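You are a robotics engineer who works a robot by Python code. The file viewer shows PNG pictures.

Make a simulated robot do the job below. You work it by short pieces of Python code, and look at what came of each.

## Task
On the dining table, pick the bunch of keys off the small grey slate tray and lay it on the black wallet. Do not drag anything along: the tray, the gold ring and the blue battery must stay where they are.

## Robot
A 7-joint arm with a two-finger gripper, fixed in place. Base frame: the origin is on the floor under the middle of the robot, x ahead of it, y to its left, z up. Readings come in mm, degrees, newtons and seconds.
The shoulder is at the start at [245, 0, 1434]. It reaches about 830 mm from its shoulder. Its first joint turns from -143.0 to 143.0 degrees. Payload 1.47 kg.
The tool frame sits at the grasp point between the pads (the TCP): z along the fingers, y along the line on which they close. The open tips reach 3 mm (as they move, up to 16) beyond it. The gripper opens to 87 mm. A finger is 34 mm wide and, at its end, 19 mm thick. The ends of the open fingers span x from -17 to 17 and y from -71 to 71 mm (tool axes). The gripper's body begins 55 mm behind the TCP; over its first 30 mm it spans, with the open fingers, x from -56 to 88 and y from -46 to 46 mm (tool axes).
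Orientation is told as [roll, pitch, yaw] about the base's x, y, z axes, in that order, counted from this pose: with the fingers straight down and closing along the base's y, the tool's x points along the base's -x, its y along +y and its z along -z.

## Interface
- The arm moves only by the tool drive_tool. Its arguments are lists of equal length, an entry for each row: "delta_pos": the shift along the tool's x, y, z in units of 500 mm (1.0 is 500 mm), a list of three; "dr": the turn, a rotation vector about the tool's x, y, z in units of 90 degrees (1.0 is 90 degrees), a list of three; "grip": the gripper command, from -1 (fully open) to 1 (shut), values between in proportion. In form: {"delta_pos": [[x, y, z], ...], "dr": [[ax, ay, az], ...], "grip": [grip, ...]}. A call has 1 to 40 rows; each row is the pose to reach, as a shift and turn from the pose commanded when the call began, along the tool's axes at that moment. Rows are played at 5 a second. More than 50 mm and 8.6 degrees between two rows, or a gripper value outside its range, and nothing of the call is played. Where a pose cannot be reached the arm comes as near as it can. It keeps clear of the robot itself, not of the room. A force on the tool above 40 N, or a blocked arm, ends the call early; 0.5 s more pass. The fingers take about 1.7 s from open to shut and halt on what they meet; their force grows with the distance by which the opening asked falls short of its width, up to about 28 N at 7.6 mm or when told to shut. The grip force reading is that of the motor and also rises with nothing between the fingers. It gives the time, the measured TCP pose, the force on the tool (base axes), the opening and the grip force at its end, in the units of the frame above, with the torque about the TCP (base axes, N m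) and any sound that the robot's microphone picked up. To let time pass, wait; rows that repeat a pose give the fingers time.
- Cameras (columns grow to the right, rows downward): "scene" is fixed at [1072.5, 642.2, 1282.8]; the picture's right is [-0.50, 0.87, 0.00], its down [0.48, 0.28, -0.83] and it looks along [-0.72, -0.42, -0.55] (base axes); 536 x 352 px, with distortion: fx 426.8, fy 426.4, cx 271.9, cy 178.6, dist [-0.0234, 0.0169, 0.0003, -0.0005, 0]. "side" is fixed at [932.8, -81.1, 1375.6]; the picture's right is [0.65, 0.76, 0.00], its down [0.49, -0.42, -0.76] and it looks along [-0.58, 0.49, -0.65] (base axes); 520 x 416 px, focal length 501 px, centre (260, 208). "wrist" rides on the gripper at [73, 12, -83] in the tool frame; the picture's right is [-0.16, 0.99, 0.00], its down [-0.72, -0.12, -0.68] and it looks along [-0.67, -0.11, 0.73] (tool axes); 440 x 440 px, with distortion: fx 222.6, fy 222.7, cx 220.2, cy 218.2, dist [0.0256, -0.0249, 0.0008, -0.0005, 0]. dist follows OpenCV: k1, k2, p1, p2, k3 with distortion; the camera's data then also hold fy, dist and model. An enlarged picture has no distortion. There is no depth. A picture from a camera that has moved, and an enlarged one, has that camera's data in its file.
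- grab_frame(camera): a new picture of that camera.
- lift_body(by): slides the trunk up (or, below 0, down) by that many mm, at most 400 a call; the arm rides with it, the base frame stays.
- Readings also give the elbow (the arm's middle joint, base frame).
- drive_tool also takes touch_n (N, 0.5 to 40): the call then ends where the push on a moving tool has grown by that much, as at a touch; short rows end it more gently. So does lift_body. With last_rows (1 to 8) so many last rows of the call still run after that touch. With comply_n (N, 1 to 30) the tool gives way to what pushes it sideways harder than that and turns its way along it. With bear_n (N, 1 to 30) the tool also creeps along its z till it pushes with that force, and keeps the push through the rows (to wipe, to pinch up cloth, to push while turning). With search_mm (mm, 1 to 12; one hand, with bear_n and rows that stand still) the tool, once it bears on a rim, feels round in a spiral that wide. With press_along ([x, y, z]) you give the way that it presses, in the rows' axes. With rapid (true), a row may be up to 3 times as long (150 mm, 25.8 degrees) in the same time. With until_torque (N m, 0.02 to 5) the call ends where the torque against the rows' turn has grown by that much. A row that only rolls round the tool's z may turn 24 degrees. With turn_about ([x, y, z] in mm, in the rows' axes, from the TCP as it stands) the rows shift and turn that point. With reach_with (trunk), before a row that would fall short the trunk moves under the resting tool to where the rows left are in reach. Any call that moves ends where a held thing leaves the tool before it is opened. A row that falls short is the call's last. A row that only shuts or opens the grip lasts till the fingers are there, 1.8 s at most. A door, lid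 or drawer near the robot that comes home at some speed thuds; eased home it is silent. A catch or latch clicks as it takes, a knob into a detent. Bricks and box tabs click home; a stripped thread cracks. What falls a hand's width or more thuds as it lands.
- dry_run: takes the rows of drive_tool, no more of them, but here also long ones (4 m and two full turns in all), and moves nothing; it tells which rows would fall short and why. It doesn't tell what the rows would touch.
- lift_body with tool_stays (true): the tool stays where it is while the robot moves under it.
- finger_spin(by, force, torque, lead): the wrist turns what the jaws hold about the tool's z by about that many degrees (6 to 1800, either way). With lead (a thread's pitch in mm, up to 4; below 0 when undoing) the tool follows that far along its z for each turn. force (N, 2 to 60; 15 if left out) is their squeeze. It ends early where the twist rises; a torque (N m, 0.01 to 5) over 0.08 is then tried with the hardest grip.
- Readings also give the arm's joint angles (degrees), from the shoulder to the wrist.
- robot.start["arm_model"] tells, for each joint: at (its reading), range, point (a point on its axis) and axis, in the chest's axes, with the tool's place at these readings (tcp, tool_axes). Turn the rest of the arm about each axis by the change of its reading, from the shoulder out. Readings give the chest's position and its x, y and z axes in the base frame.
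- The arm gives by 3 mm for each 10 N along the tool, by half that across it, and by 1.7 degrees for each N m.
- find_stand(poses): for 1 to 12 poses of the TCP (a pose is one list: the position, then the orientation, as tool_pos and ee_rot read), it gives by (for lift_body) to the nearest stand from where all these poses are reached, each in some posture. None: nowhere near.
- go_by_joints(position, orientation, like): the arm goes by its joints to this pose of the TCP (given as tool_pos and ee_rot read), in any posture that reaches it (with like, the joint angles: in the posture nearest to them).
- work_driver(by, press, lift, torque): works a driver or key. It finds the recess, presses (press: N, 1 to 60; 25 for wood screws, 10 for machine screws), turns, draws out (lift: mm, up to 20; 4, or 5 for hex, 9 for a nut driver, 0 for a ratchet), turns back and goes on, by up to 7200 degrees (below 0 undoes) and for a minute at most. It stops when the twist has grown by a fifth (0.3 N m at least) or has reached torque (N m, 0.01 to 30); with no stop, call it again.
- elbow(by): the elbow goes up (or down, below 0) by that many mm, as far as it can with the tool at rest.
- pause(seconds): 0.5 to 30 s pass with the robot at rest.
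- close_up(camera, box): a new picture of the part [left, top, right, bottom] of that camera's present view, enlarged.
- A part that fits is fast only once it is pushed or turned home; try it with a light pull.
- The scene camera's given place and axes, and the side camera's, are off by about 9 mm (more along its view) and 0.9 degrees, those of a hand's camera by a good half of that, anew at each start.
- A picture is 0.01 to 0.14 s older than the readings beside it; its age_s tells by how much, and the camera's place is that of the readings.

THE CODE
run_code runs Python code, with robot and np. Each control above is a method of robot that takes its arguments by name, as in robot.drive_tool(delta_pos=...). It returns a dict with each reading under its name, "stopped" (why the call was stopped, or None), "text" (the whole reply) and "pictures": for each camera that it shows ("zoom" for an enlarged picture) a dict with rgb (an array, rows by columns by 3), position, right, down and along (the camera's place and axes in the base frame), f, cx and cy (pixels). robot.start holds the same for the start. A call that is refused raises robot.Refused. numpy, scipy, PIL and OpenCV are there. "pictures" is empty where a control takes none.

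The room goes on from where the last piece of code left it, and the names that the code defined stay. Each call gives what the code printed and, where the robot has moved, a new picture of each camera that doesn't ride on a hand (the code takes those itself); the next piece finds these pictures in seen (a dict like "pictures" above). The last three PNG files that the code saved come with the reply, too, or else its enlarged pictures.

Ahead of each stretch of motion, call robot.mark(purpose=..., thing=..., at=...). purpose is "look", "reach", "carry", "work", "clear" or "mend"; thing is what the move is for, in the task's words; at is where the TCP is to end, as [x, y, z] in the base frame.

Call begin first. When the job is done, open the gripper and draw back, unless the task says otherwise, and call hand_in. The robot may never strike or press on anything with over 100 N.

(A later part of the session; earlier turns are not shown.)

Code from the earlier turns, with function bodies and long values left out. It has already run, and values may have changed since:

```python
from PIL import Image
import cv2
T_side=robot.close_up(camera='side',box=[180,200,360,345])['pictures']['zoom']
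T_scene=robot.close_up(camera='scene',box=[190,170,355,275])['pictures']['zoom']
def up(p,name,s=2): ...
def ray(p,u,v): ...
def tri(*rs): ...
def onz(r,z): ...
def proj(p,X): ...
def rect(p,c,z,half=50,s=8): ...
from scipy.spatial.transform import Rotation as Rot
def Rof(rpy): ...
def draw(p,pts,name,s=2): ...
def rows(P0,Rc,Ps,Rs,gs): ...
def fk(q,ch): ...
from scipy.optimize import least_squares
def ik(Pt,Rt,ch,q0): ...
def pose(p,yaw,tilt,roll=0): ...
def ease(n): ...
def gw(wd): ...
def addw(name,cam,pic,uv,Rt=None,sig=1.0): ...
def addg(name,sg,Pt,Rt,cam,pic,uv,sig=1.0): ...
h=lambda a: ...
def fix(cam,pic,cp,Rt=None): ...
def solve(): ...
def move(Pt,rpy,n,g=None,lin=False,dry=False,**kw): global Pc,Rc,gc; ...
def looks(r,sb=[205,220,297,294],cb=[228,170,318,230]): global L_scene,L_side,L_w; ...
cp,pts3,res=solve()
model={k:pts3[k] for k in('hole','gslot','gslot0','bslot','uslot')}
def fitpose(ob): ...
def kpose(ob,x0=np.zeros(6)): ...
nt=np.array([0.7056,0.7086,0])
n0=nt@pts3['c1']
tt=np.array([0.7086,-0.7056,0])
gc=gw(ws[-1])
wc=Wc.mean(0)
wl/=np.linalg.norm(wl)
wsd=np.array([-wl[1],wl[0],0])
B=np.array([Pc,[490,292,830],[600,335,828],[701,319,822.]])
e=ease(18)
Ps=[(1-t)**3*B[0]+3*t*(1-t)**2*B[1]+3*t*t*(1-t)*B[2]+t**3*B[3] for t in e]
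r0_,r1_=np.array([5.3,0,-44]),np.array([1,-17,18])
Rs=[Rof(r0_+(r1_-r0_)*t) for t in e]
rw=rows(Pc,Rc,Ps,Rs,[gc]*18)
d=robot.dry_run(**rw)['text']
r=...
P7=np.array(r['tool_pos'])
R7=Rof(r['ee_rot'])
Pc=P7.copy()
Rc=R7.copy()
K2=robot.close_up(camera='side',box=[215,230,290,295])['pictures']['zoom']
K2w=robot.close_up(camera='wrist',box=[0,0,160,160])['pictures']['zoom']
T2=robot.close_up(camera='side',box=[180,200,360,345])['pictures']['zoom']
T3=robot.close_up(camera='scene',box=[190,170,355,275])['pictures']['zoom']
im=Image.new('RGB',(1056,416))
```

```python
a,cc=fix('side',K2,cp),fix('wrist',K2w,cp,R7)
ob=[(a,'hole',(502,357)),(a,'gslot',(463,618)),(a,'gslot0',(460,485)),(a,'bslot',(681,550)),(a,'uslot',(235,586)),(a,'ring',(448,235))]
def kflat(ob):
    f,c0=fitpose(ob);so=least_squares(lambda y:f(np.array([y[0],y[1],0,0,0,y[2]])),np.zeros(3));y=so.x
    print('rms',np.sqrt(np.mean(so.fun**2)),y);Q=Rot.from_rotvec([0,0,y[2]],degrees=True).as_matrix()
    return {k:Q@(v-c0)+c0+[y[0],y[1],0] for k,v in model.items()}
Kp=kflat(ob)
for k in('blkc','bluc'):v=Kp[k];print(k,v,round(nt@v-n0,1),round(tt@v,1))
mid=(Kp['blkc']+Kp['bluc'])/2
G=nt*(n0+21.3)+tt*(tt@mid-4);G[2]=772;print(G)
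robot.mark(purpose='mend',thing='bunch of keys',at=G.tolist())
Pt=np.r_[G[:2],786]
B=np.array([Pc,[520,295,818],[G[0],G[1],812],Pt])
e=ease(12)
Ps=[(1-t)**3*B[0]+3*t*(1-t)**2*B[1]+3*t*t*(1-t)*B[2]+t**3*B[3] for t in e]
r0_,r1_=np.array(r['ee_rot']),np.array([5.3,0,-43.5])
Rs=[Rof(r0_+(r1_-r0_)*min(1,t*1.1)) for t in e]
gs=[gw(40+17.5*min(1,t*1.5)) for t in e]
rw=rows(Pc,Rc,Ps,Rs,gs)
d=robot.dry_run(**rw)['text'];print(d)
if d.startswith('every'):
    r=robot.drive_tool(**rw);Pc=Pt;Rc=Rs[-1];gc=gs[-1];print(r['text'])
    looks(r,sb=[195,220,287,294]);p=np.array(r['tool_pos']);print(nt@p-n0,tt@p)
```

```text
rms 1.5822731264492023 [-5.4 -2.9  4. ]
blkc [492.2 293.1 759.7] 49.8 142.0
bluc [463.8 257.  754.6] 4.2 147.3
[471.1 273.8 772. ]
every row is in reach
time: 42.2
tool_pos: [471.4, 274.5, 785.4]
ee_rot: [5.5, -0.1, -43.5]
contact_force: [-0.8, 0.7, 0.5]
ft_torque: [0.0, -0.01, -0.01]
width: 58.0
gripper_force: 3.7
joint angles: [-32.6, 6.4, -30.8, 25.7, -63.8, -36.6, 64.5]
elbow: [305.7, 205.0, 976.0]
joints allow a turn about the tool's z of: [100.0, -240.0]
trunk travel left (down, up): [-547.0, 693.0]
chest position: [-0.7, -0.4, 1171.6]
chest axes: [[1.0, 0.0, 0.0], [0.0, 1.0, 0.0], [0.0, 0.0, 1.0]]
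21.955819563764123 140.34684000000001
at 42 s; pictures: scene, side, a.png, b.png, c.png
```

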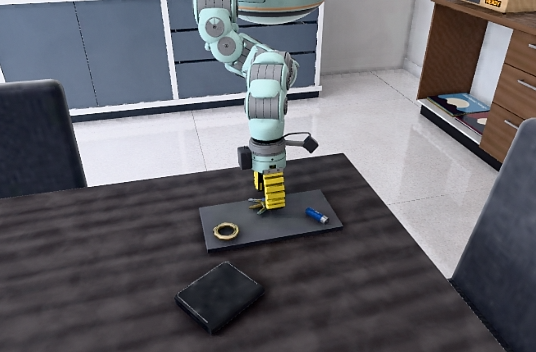

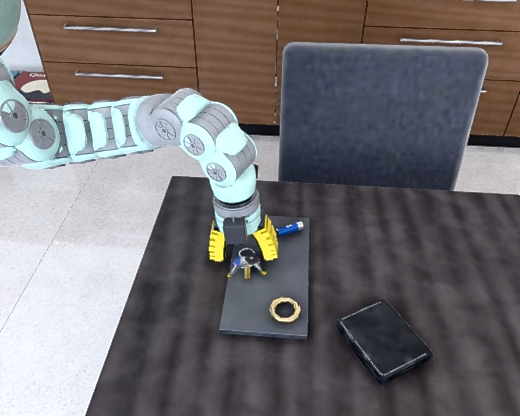

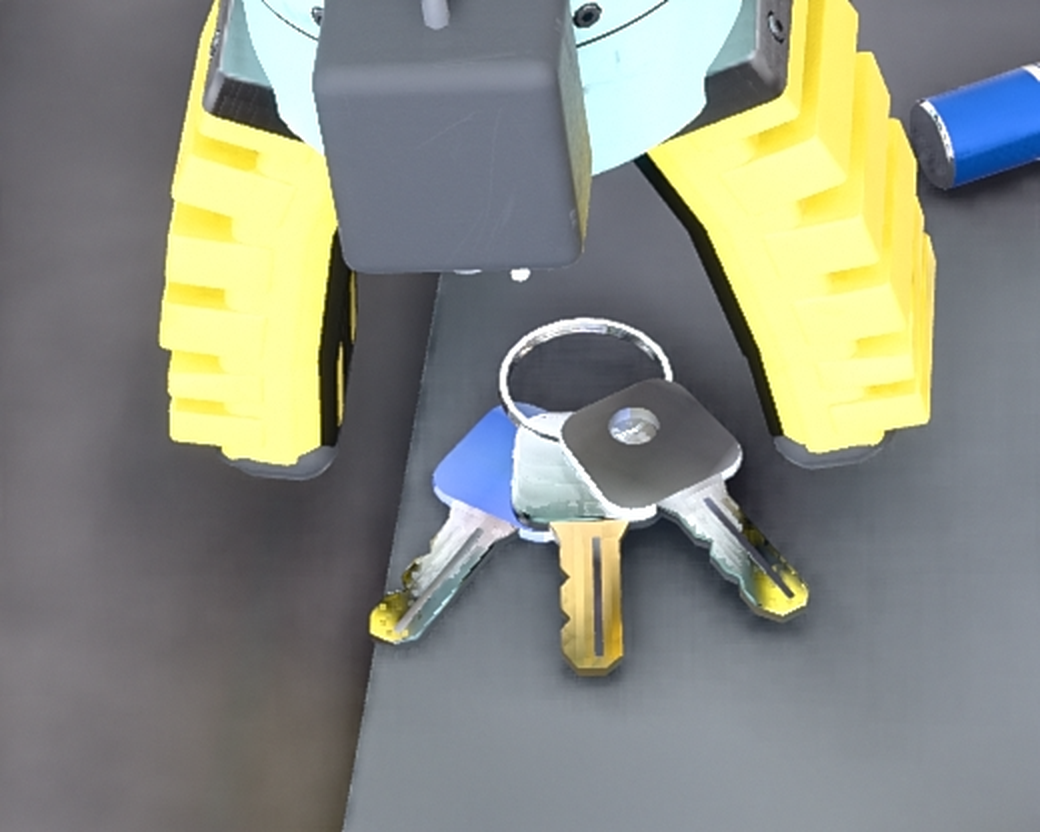

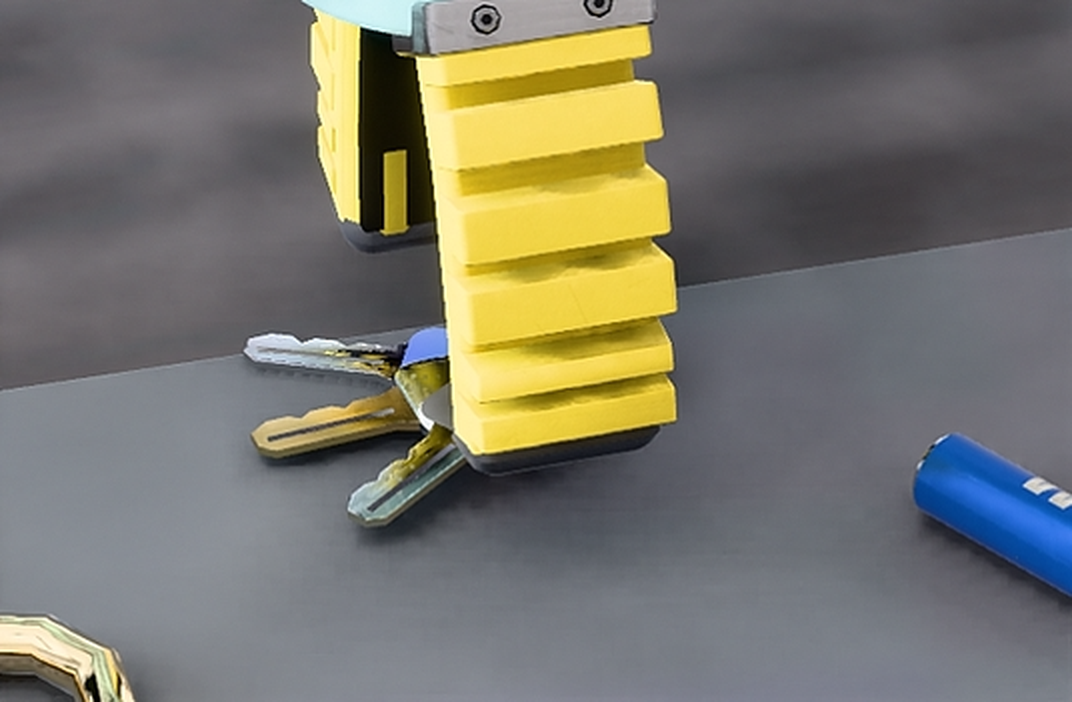

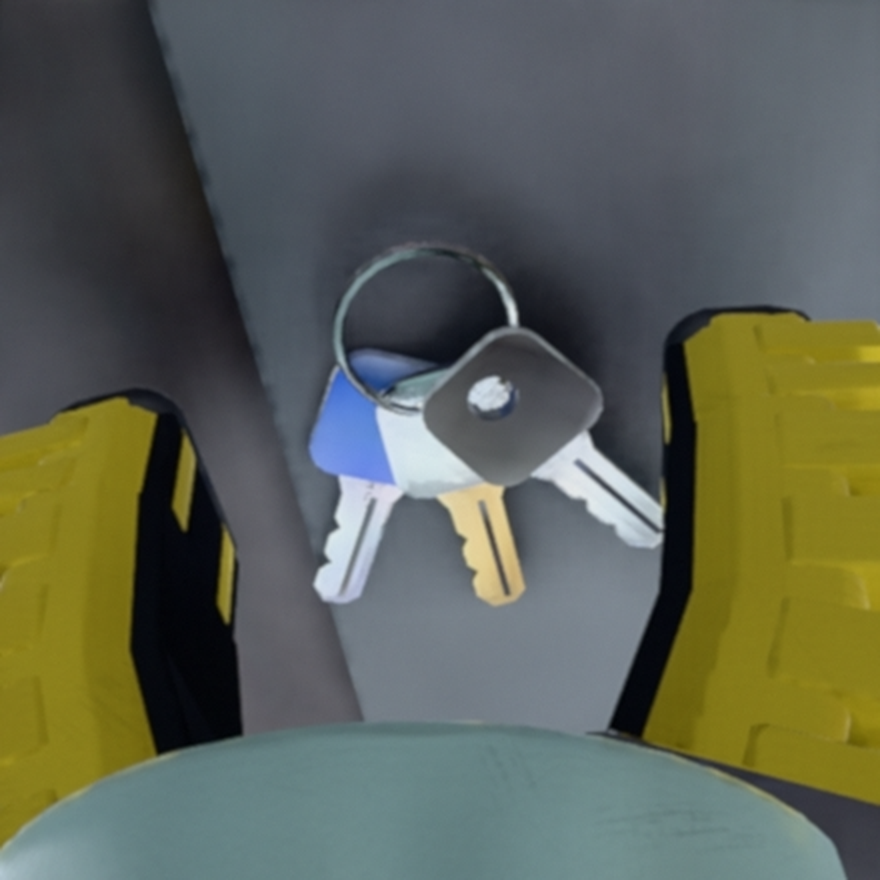

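```python
Pt=Pc-0.7*nt+0.5*tt;Pt[2]=772.3
r=move(Pt,[5.3,0,-43.5],6,touch_n=2.5)
p=np.array(r['tool_pos']);print(nt@p-n0,tt@p)
if p[2]<772.6 and nt@p-n0<22.3:
    robot.mark(purpose='reach',thing='bunch of keys',at=p.tolist())
    ws=(53,48,43,36.5)
    r=robot.drive_tool(delta_pos=[[0,0,0]]*4,dr=[[0,0,0]]*4,grip=[gw(x) for x in ws]);gc=gw(ws[-1])
    print(r['text'])
looks(r,sb=[195,220,287,294])
```

```text
None
time: 43.7
tool_pos: [472.2, 274.1, 772.5]
ee_rot: [5.6, 0.0, -43.6]
contact_force: [0.4, 0.1, -0.5]
ft_torque: [-0.01, 0.01, 0.0]
width: 58.0
gripper_force: 3.6
joint angles: [-30.8, 5.8, -30.7, 25.1, -62.2, -35.6, 65.2]
elbow: [306.7, 197.0, 964.7]
joints allow a turn about the tool's z of: [100.0, -240.0]
trunk travel left (down, up): [-547.0, 693.0]
chest position: [-0.7, -0.4, 1171.6]
chest axes: [[1.0, 0.0, 0.0], [0.0, 1.0, 0.0], [0.0, 0.0, 1.0]]
22.2368595637642 141.19595999999996
time: 45.5
tool_pos: [470.9, 272.9, 774.1]
ee_rot: [5.3, 0.0, -43.5]
contact_force: [-0.9, -0.7, 3.7]
mean force: [-0.14, -0.17, 1.09]
ft_torque: [-0.03, -0.01, 0.0]
width: 40.7
gripper_force: 17.8
joint angles: [-30.9, 5.8, -30.7, 25.1, -62.4, -35.8, 65.2]
elbow: [307.7, 200.2, 964.2]
joints allow a turn about the tool's z of: [100.0, -240.0]
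trunk travel left (down, up): [-547.0, 693.0]
chest position: [-0.6, -0.4, 1171.7]
chest axes: [[1.0, 0.0, 0.0002], [0.0, 1.0, 0.0001], [-0.0002, -0.0001, 1.0]]
at 46 s; pictures: scene, side, a.png, b.png, c.png
```

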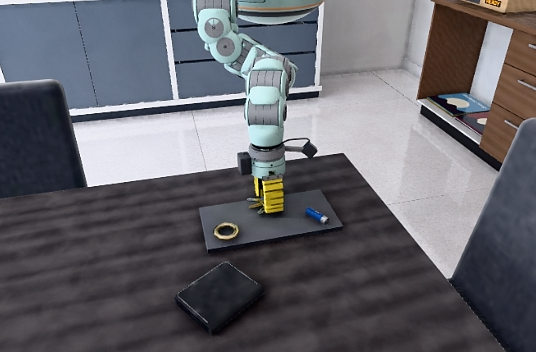

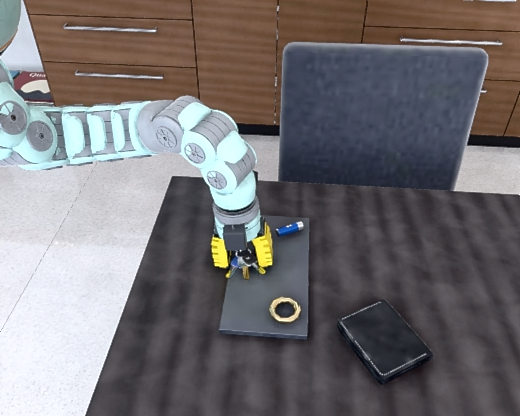

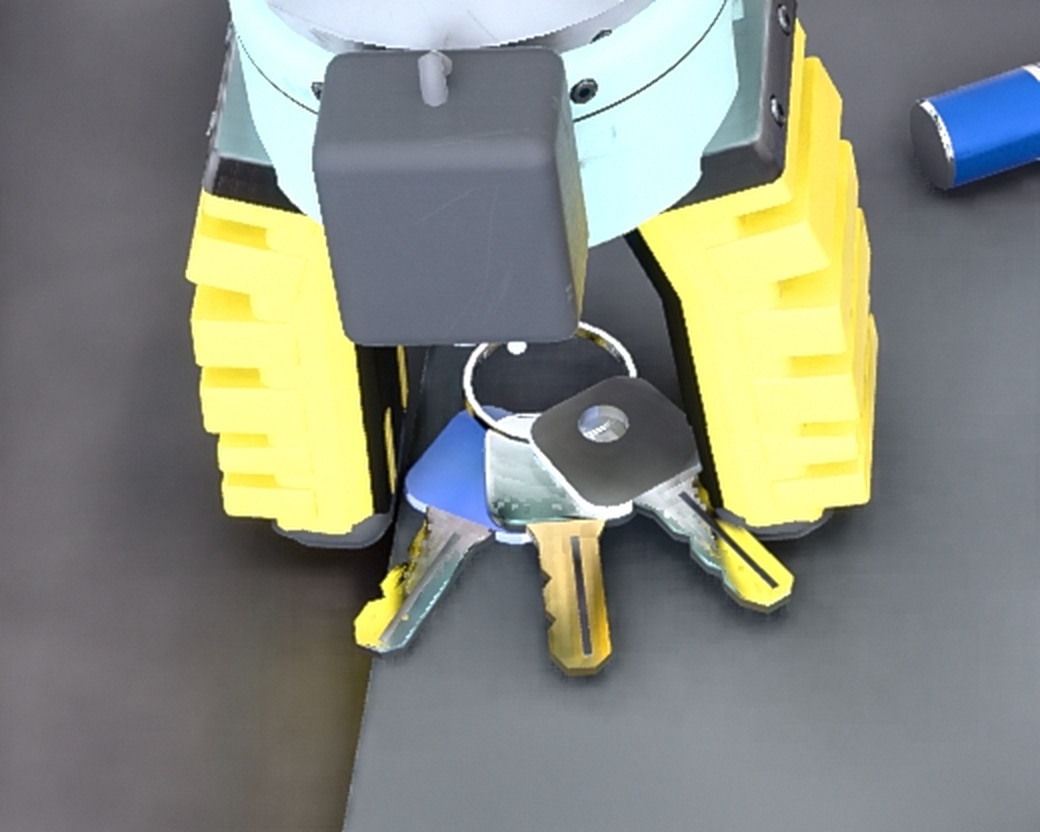

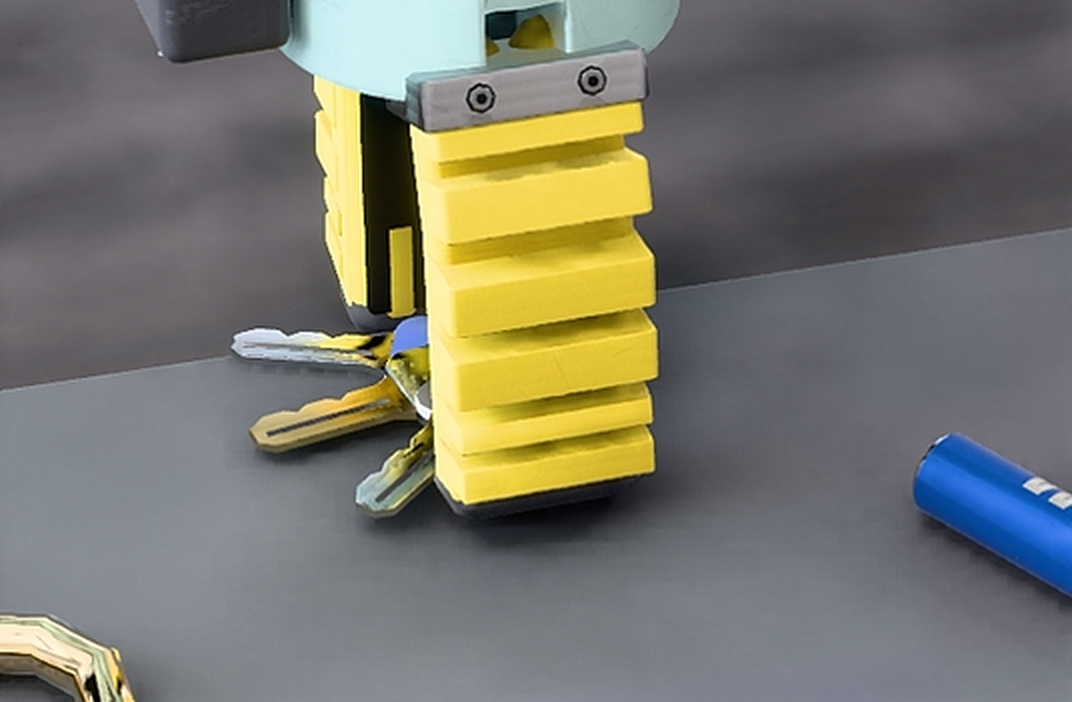

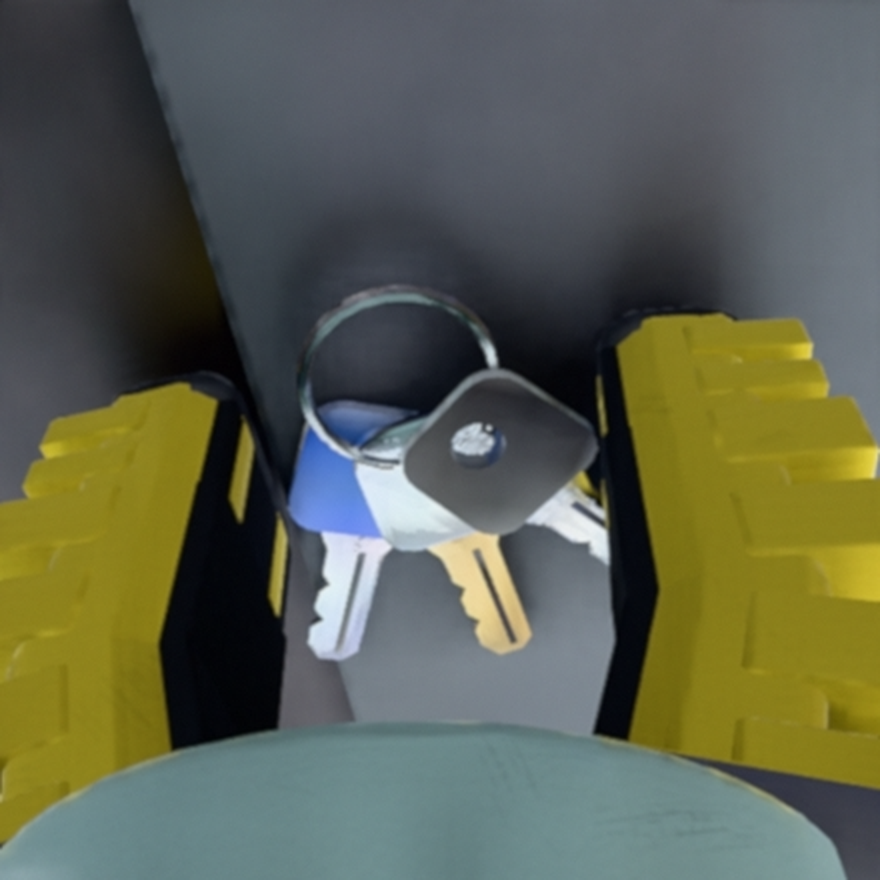

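```python
W0=robot.close_up(camera='wrist',box=[165,135,285,255])['pictures']['zoom']
Pt=Pc+[0,0,15]
robot.mark(purpose='carry',thing='bunch of keys',at=Pt.tolist())
r=move(Pt,[5.3,0,-43.5],5)
W1=robot.close_up(camera='wrist',box=[165,135,285,255])['pictures']['zoom']
if r['stopped'] is None:
    r=robot.pause(seconds=2);print(r['width'],r['gripper_force'],r['mean force'],r['stopped'])
W2=robot.close_up(camera='wrist',box=[165,135,285,255])['pictures']['zoom']
looks(r,sb=[195,220,287,294])
Image.fromarray(np.hstack([W0['rgb'],W1['rgb'],W2['rgb']])).save('b.png')
```

```text
None
time: 46.8
tool_pos: [471.6, 273.3, 787.7]
ee_rot: [5.3, 0.0, -43.3]
contact_force: [0.3, 0.3, -1.6]
ft_torque: [0.02, 0.0, 0.0]
width: 40.3
gripper_force: 16.1
joint angles: [-32.7, 6.5, -30.7, 25.8, -63.6, -36.8, 64.4]
elbow: [305.9, 205.9, 970.6]
joints allow a turn about the tool's z of: [100.0, -240.0]
trunk travel left (down, up): [-547.0, 693.0]
chest position: [-0.8, -0.5, 1171.6]
chest axes: [[1.0, 0.0, -0.0001], [0.0, 1.0, -0.0001], [0.0001, 0.0001, 1.0]]
40.3 16.4 [-0.05, -0.12, -0.35] None
at 49 s; pictures: scene, side, a.png, c.png, b.png
```

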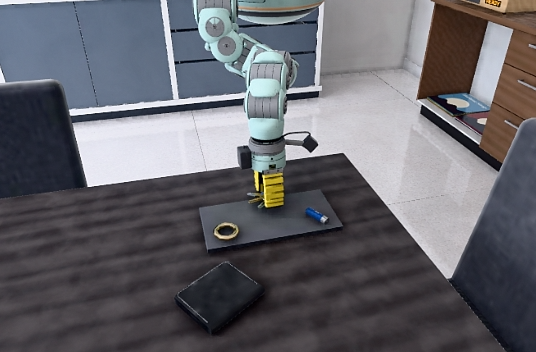

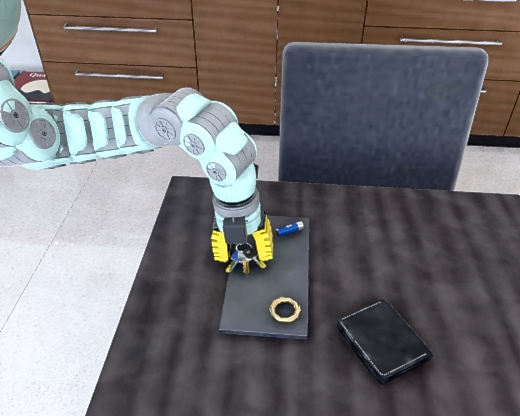

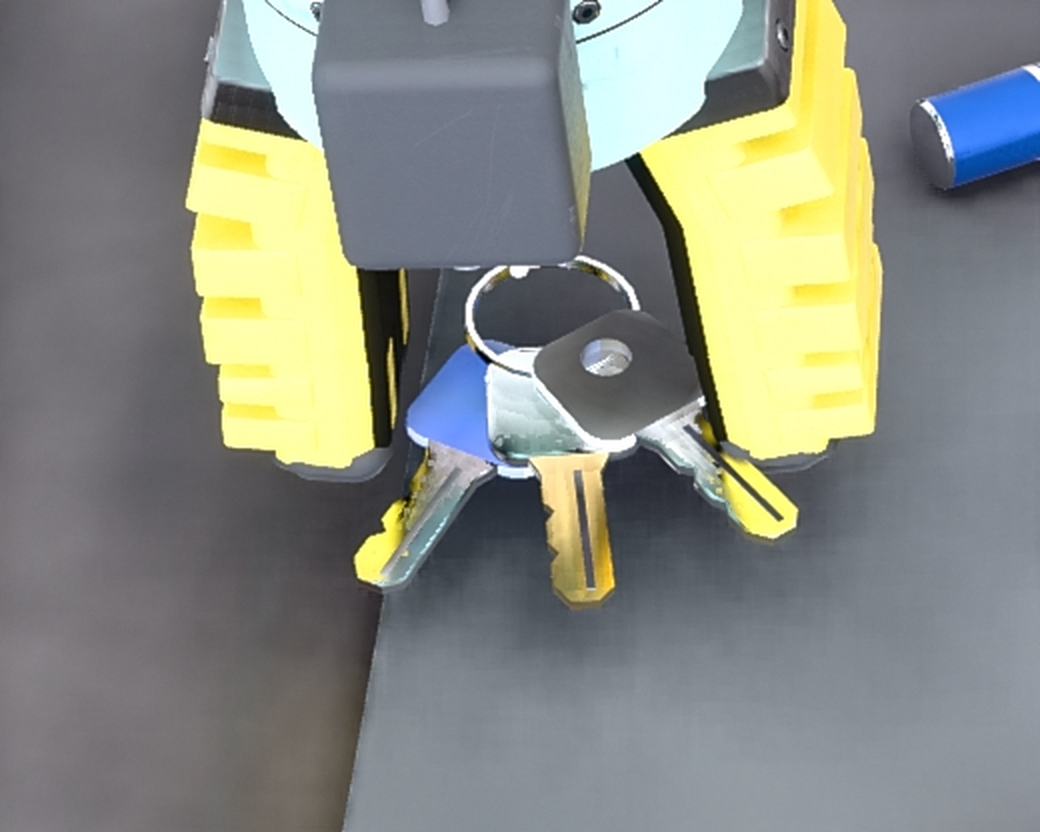

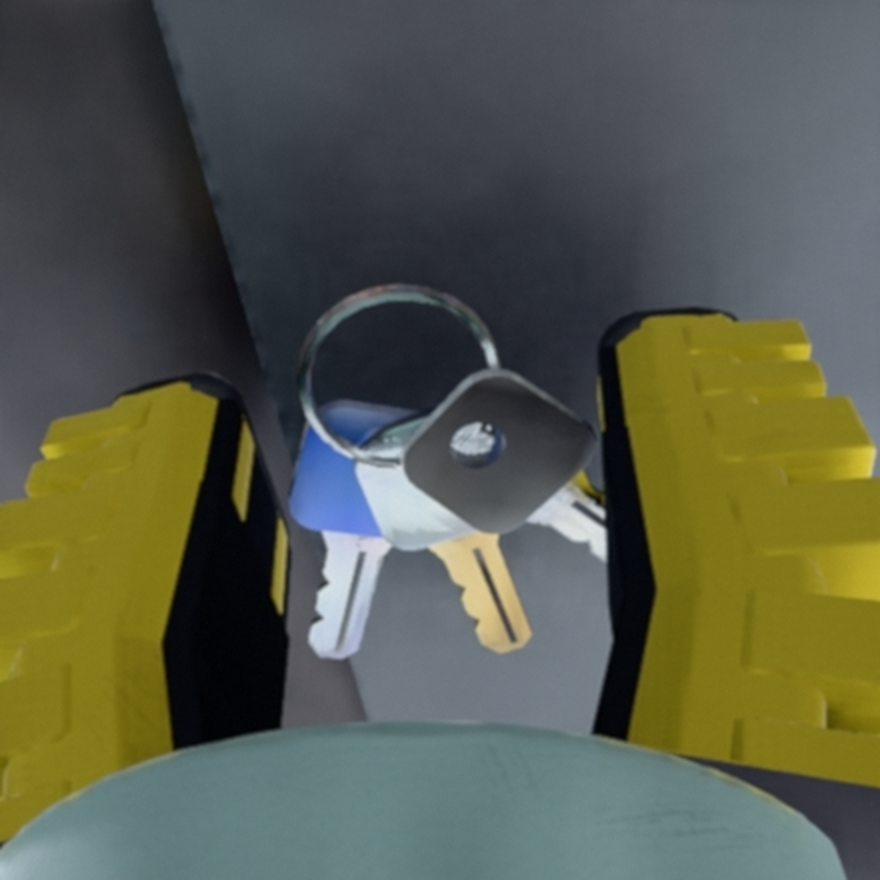

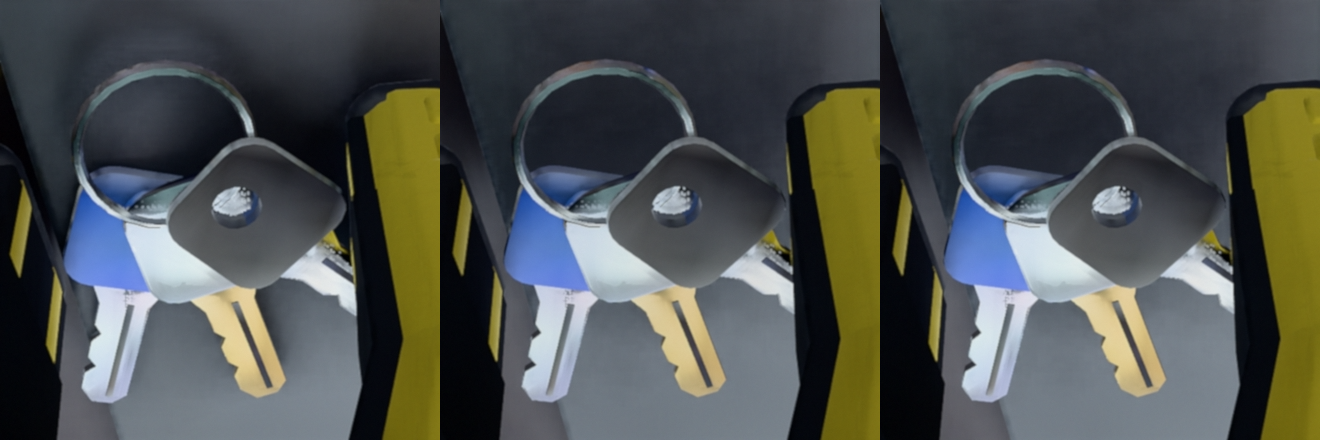

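```python
B=np.array([Pc,[485,288,815],[600,338,815],[701,318,816.]])
e=ease(20)
Ps=[(1-t)**3*B[0]+3*t*(1-t)**2*B[1]+3*t*t*(1-t)*B[2]+t**3*B[3] for t in e]
r0_,r1_=np.array([5.3,0,-43.5]),np.array([1,-17,15])
Rs=[Rof(r0_+(r1_-r0_)*t) for t in e]
rw=rows(Pc,Rc,Ps,Rs,[gc]*20)
d=robot.dry_run(**rw)['text'];print(d)
if d.startswith('every'):
    robot.mark(purpose='carry',thing='bunch of keys',at=[701,318,788])
    r=robot.drive_tool(**rw);Pc=B[3].copy();Rc=Rs[-1];print(r['text'])
    looks(r,sb=[310,275,445,390],cb=[160,230,300,340])
```

```text
every row is in reach
time: 53.4
tool_pos: [698.0, 318.7, 817.5]
ee_rot: [1.0, -17.1, 14.4]
contact_force: [-0.5, -0.1, 0.2]
ft_torque: [0.04, 0.03, 0.01]
width: 40.3
gripper_force: 15.6
joint angles: [-35.5, 27.8, -1.4, -0.8, -7.0, -21.4, 25.9]
elbow: [516.4, 204.4, 1070.2]
out of reach, approached as far as the arm can: row 20 (row 20: the arm can't take that pose from this posture; short by 4.0 mm and 0.0 degrees)
joints allow a turn about the tool's z of: [150.0, -200.0]
trunk travel left (down, up): [-547.0, 693.0]
chest position: [-0.9, 0.4, 1173.4]
chest axes: [[1.0, 0.0, 0.0], [0.0, 1.0, -0.0001], [0.0, 0.0001, 1.0]]
at 53 s; pictures: scene, side, a.png, b.png, c.png
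```

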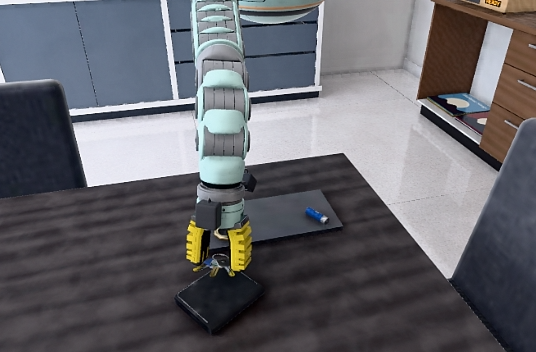

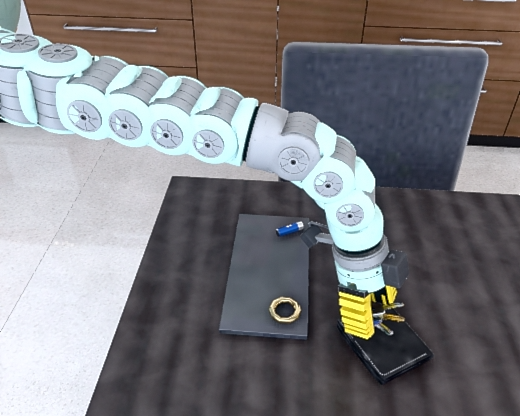

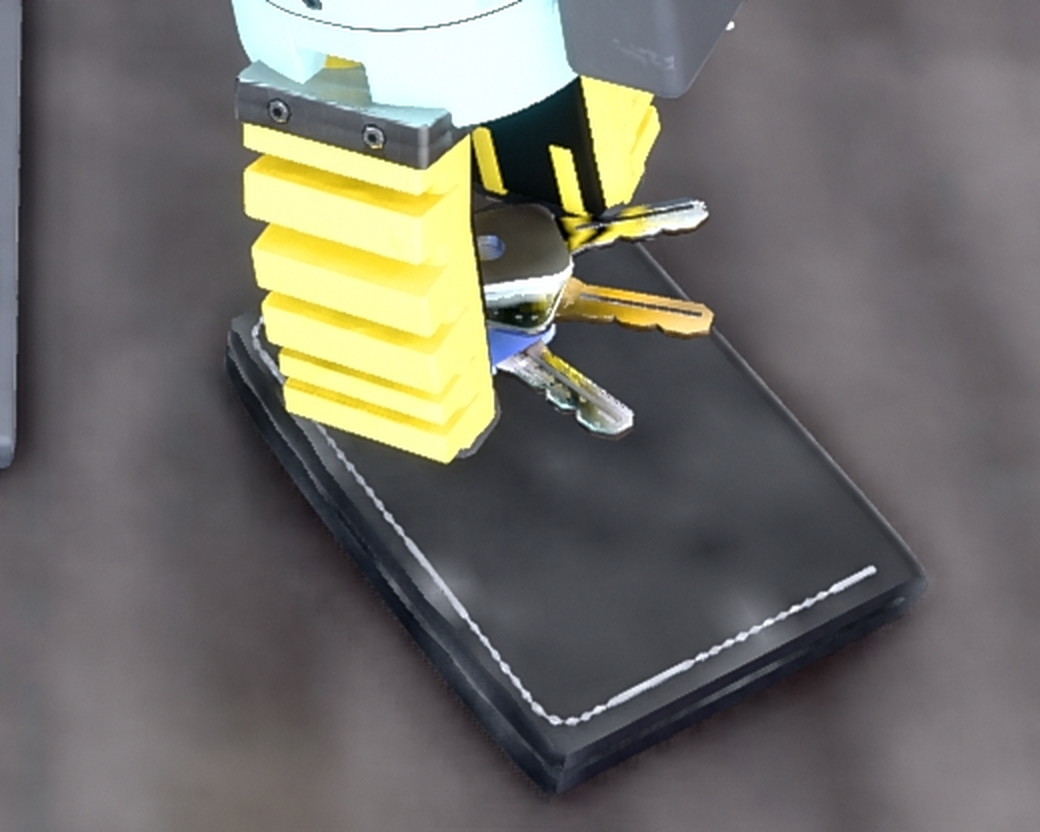

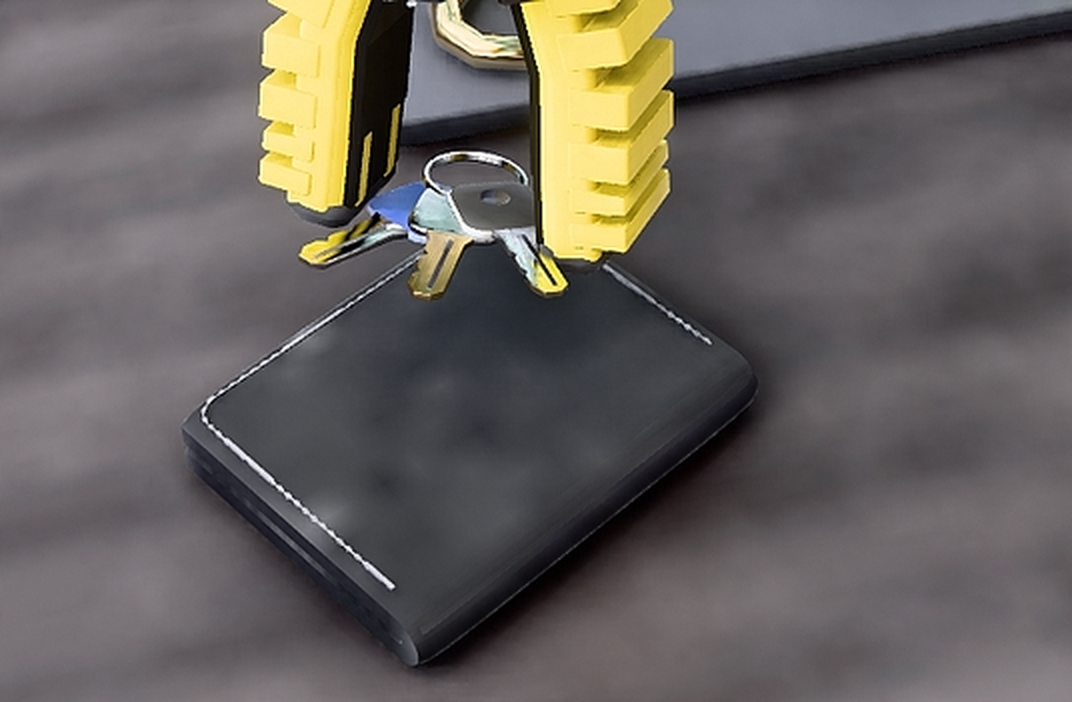

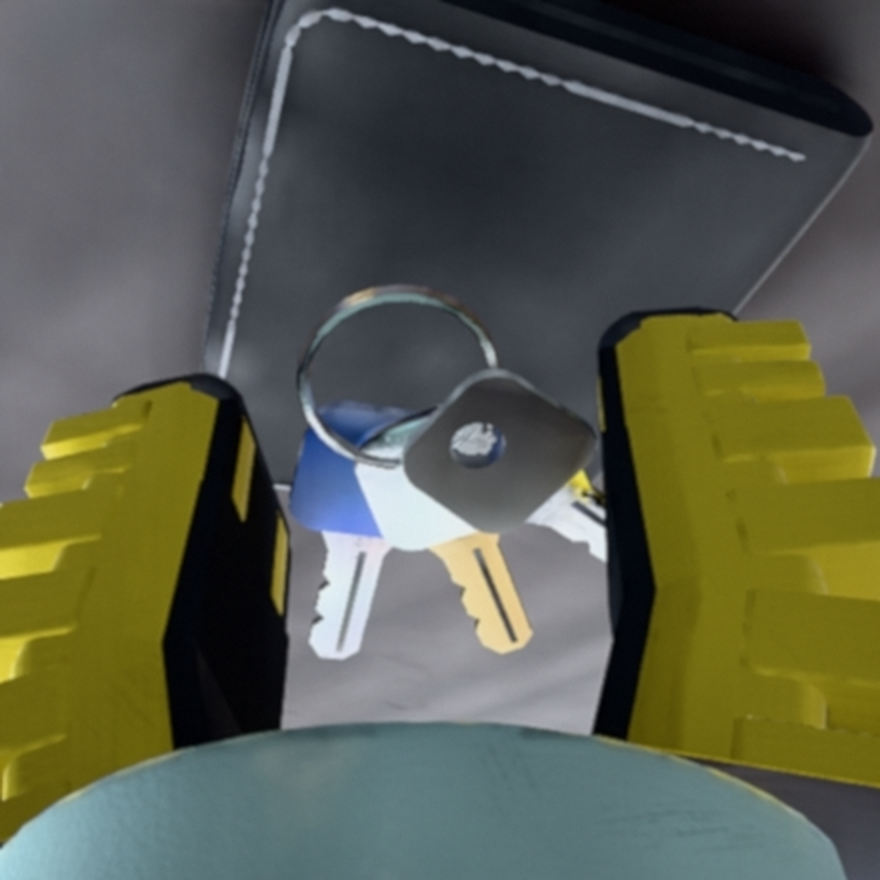

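```python
P8=np.array(r['tool_pos']);R8=Rof(r['ee_rot'])
a,b,cc=fix('side',L_side,cp),fix('scene',L_scene,cp),fix('wrist',L_w,cp,R8)
ok=True
for k,rs in {'hole':[ray(a,490/2,246/2),ray(b,496/2,198/2)],'gtip':[ray(a,711/2,318/2),ray(b,428/2,293/2)],'btip':[ray(a,706/2,207/2),ray(b,554/2,291/2)],'utip':[ray(a,626/2,428/2),ray(b,306/2,259/2)],'ring':[ray(b,478/2,153/2),ray(cc,400/2,287/2)]}.items():
    X,e_=tri(*rs);l,sd=(X-wc)@wl,(X-wc)@wsd;print(k,X,e_,round(l,1),round(sd,1));ok&=abs(l)<50 and abs(sd)<39
if ok:
    robot.mark(purpose='carry',thing='bunch of keys',at=[698,318.7,787])
    r=robot.lift_body(by=-34,touch_n=1.8);print(r['text'])
    looks(r,sb=[310,275,445,390],cb=[160,230,300,340])
```

```text
hole [698.1 326.1 804.7] [0.1, 0.1] -22.5 -10.0
gtip [739.9 337.5 815.2] [0.2, 0.2] 15.8 10.1
btip [721.9 360.4 811.9] [0.0, 0.0] -6.8 28.6
utip [745.3 305.9 814.8] [0.0, 0.0] 27.9 -19.5
ring [679.3 310.  795.6] [3.0, 3.0] -37.4 -29.9
time: 56.0
tool_pos: [698.4, 318.8, 787.5]
ee_rot: [1.0, -17.0, 14.7]
contact_force: [0.5, 0.1, -0.4]
ft_torque: [-0.02, -0.01, -0.02]
width: 36.9
gripper_force: 4.5
joint angles: [-37.1, 27.8, -0.2, -0.8, -6.2, -21.4, 24.6]
elbow: [515.1, 205.4, 1037.7]
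trunk travel left (down, up): [-518.0, 722.0]
chest position: [-0.4, 0.2, 1142.5]
chest axes: [[1.0, 0.0, 0.0], [0.0, 1.0, 0.0], [0.0, 0.0, 1.0]]
stopped: the force on the tool changed by as much as was asked; the commanded pose is now the measured one
at 56 s; pictures: scene, side, a.png, b.png, c.png
```

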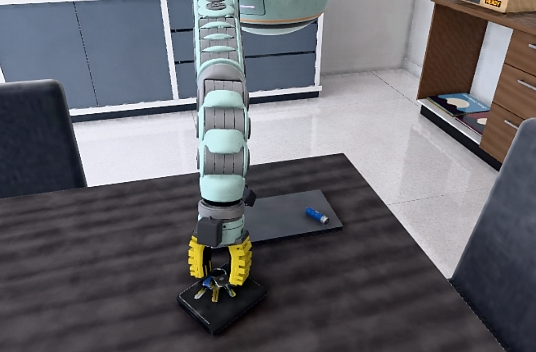

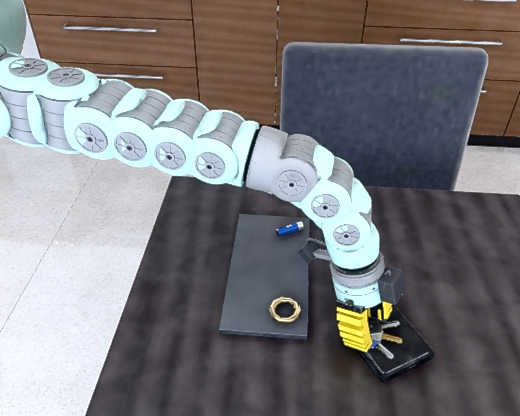

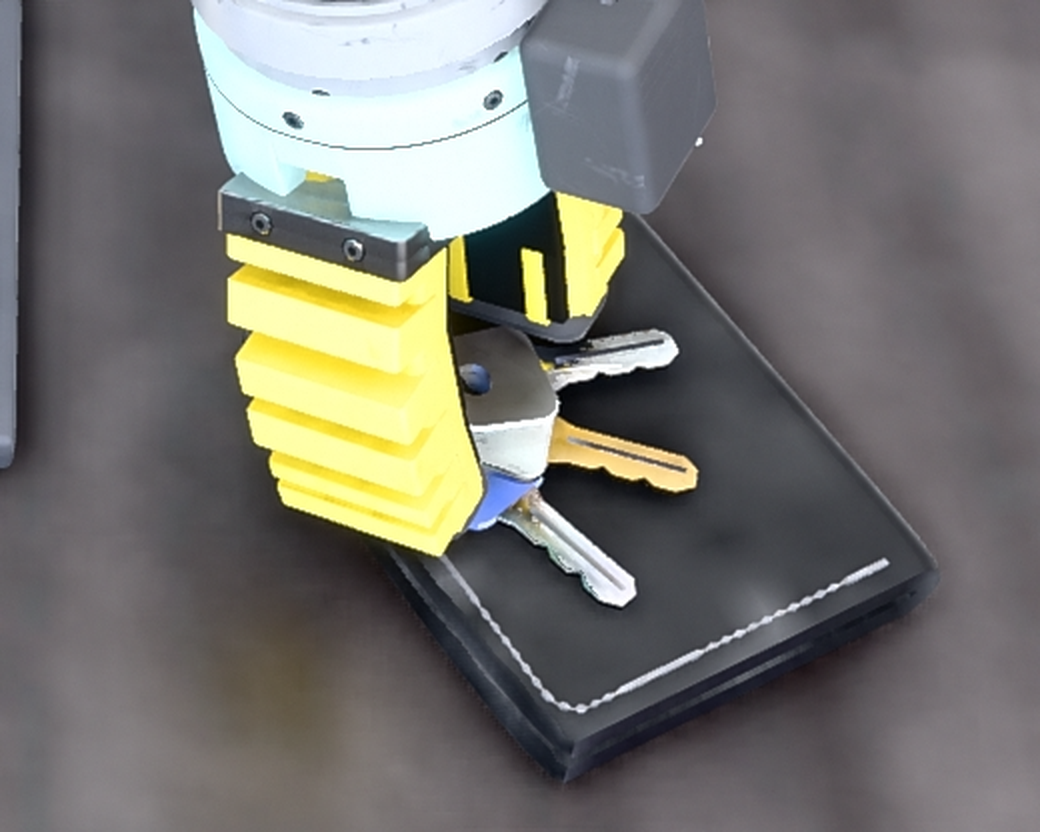

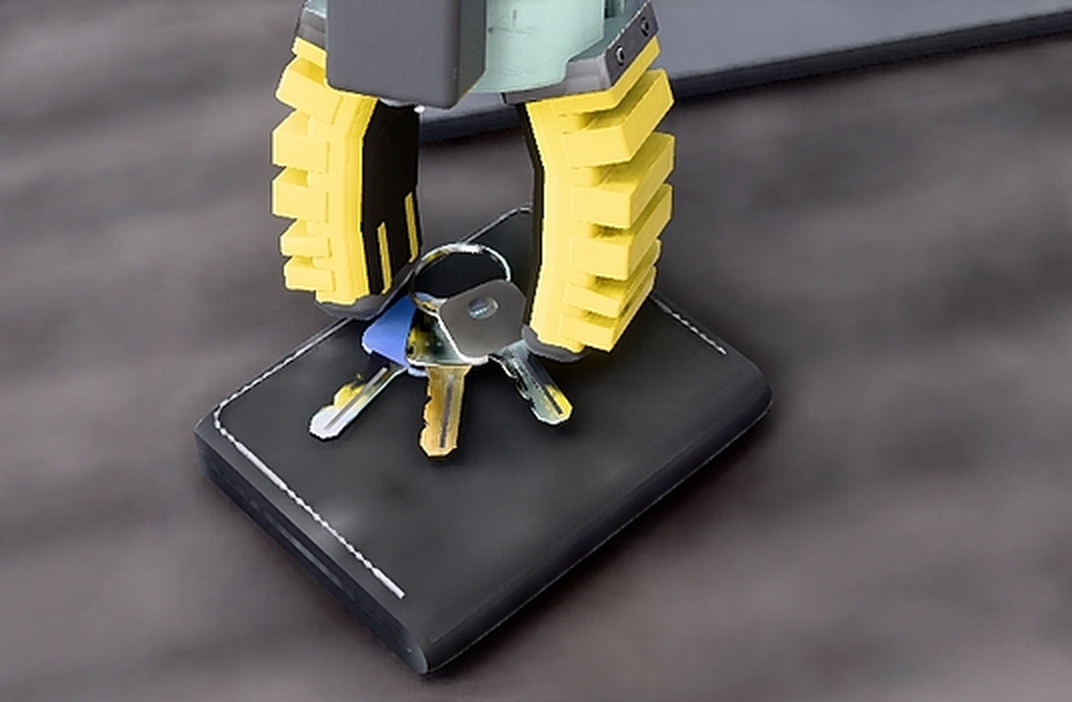

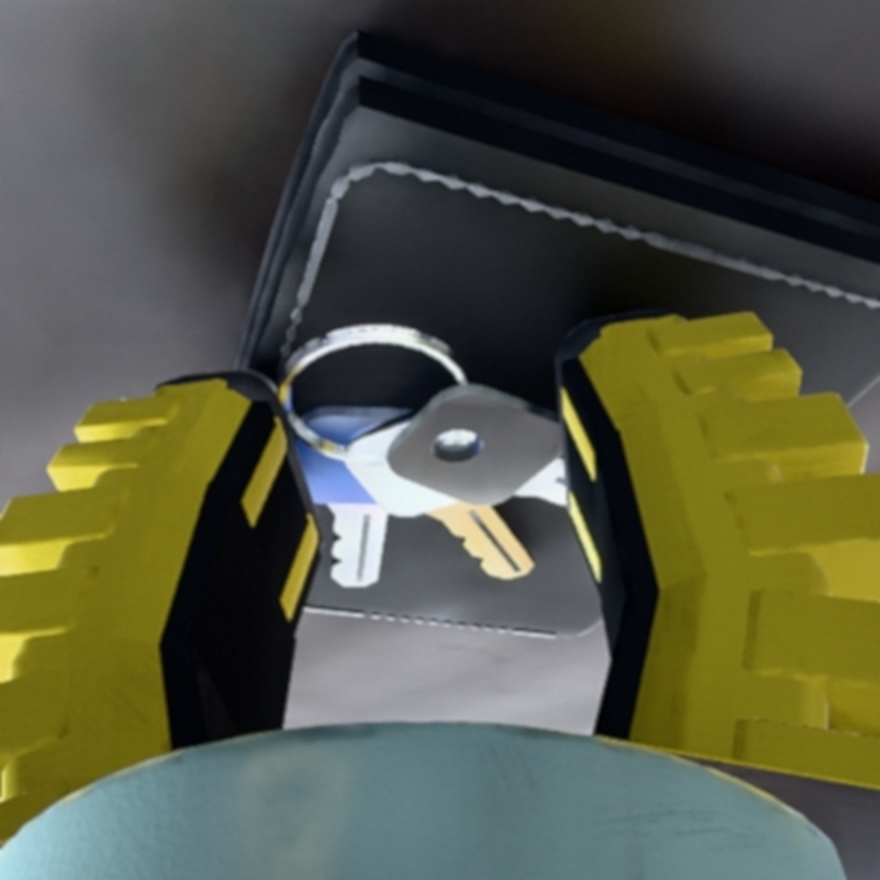

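```python
Pc=np.array(r['tool_pos']);Rc=Rof(r['ee_rot'])
Pt=np.array([655,298,890.])
robot.mark(purpose='clear',thing='bunch of keys',at=Pt.tolist())
B=np.array([Pc,Pc+[-5,-2,35],Pc+[-20,-9,75],Pt]);e=ease(10)
Ps=[(1-t)**3*B[0]+3*t*(1-t)**2*B[1]+3*t*t*(1-t)*B[2]+t**3*B[3] for t in e]
Ps=[Pc]+Ps
gs=[gw(52)]+[gw(x) for x in np.minimum(87,np.linspace(58,105,10))]
rw=rows(Pc,Rc,Ps,[Rc]*11,gs)
print(robot.dry_run(**rw)['text'])
r=robot.drive_tool(**rw);print(r['text'])
E_side=robot.close_up(camera='side',box=[325,290,445,390])['pictures']['zoom']
E_scene=robot.close_up(camera='scene',box=[160,255,280,340])['pictures']['zoom']
up(E_side,'a.png');up(E_scene,'b.png')
T2=robot.close_up(camera='side',box=[180,200,360,345])['pictures']['zoom']
T3=robot.close_up(camera='scene',box=[190,170,355,275])['pictures']['zoom']
im=Image.new('RGB',(1056,416));im.paste(Image.fromarray(cv2.addWeighted(T2['rgb'],.5,T_side['rgb'],.5,0)),(0,0));im.paste(Image.fromarray(cv2.addWeighted(T3['rgb'],.5,T_scene['rgb'],.5,0)),(520,0));im.save('c.png')
```

```text
every row is in reach
time: 59.5
tool_pos: [655.3, 297.2, 888.4]
ee_rot: [0.9, -17.2, 14.7]
contact_force: [0.6, -0.5, -0.4]
ft_torque: [0.01, -0.03, -0.02]
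width: 87.4
gripper_force: 0.1
joint angles: [12.3, 36.5, -35.0, -2.9, 7.7, -23.9, 42.4]
elbow: [500.7, 150.1, 1127.8]
joints allow a turn about the tool's z of: [130.0, -210.0]
trunk travel left (down, up): [-518.0, 722.0]
chest position: [0.7, -0.6, 1143.4]
chest axes: [[1.0, -0.0001, 0.0002], [0.0001, 1.0, 0.0], [-0.0002, 0.0, 1.0]]
at 59 s; pictures: scene, side, a.png, b.png, c.png
```

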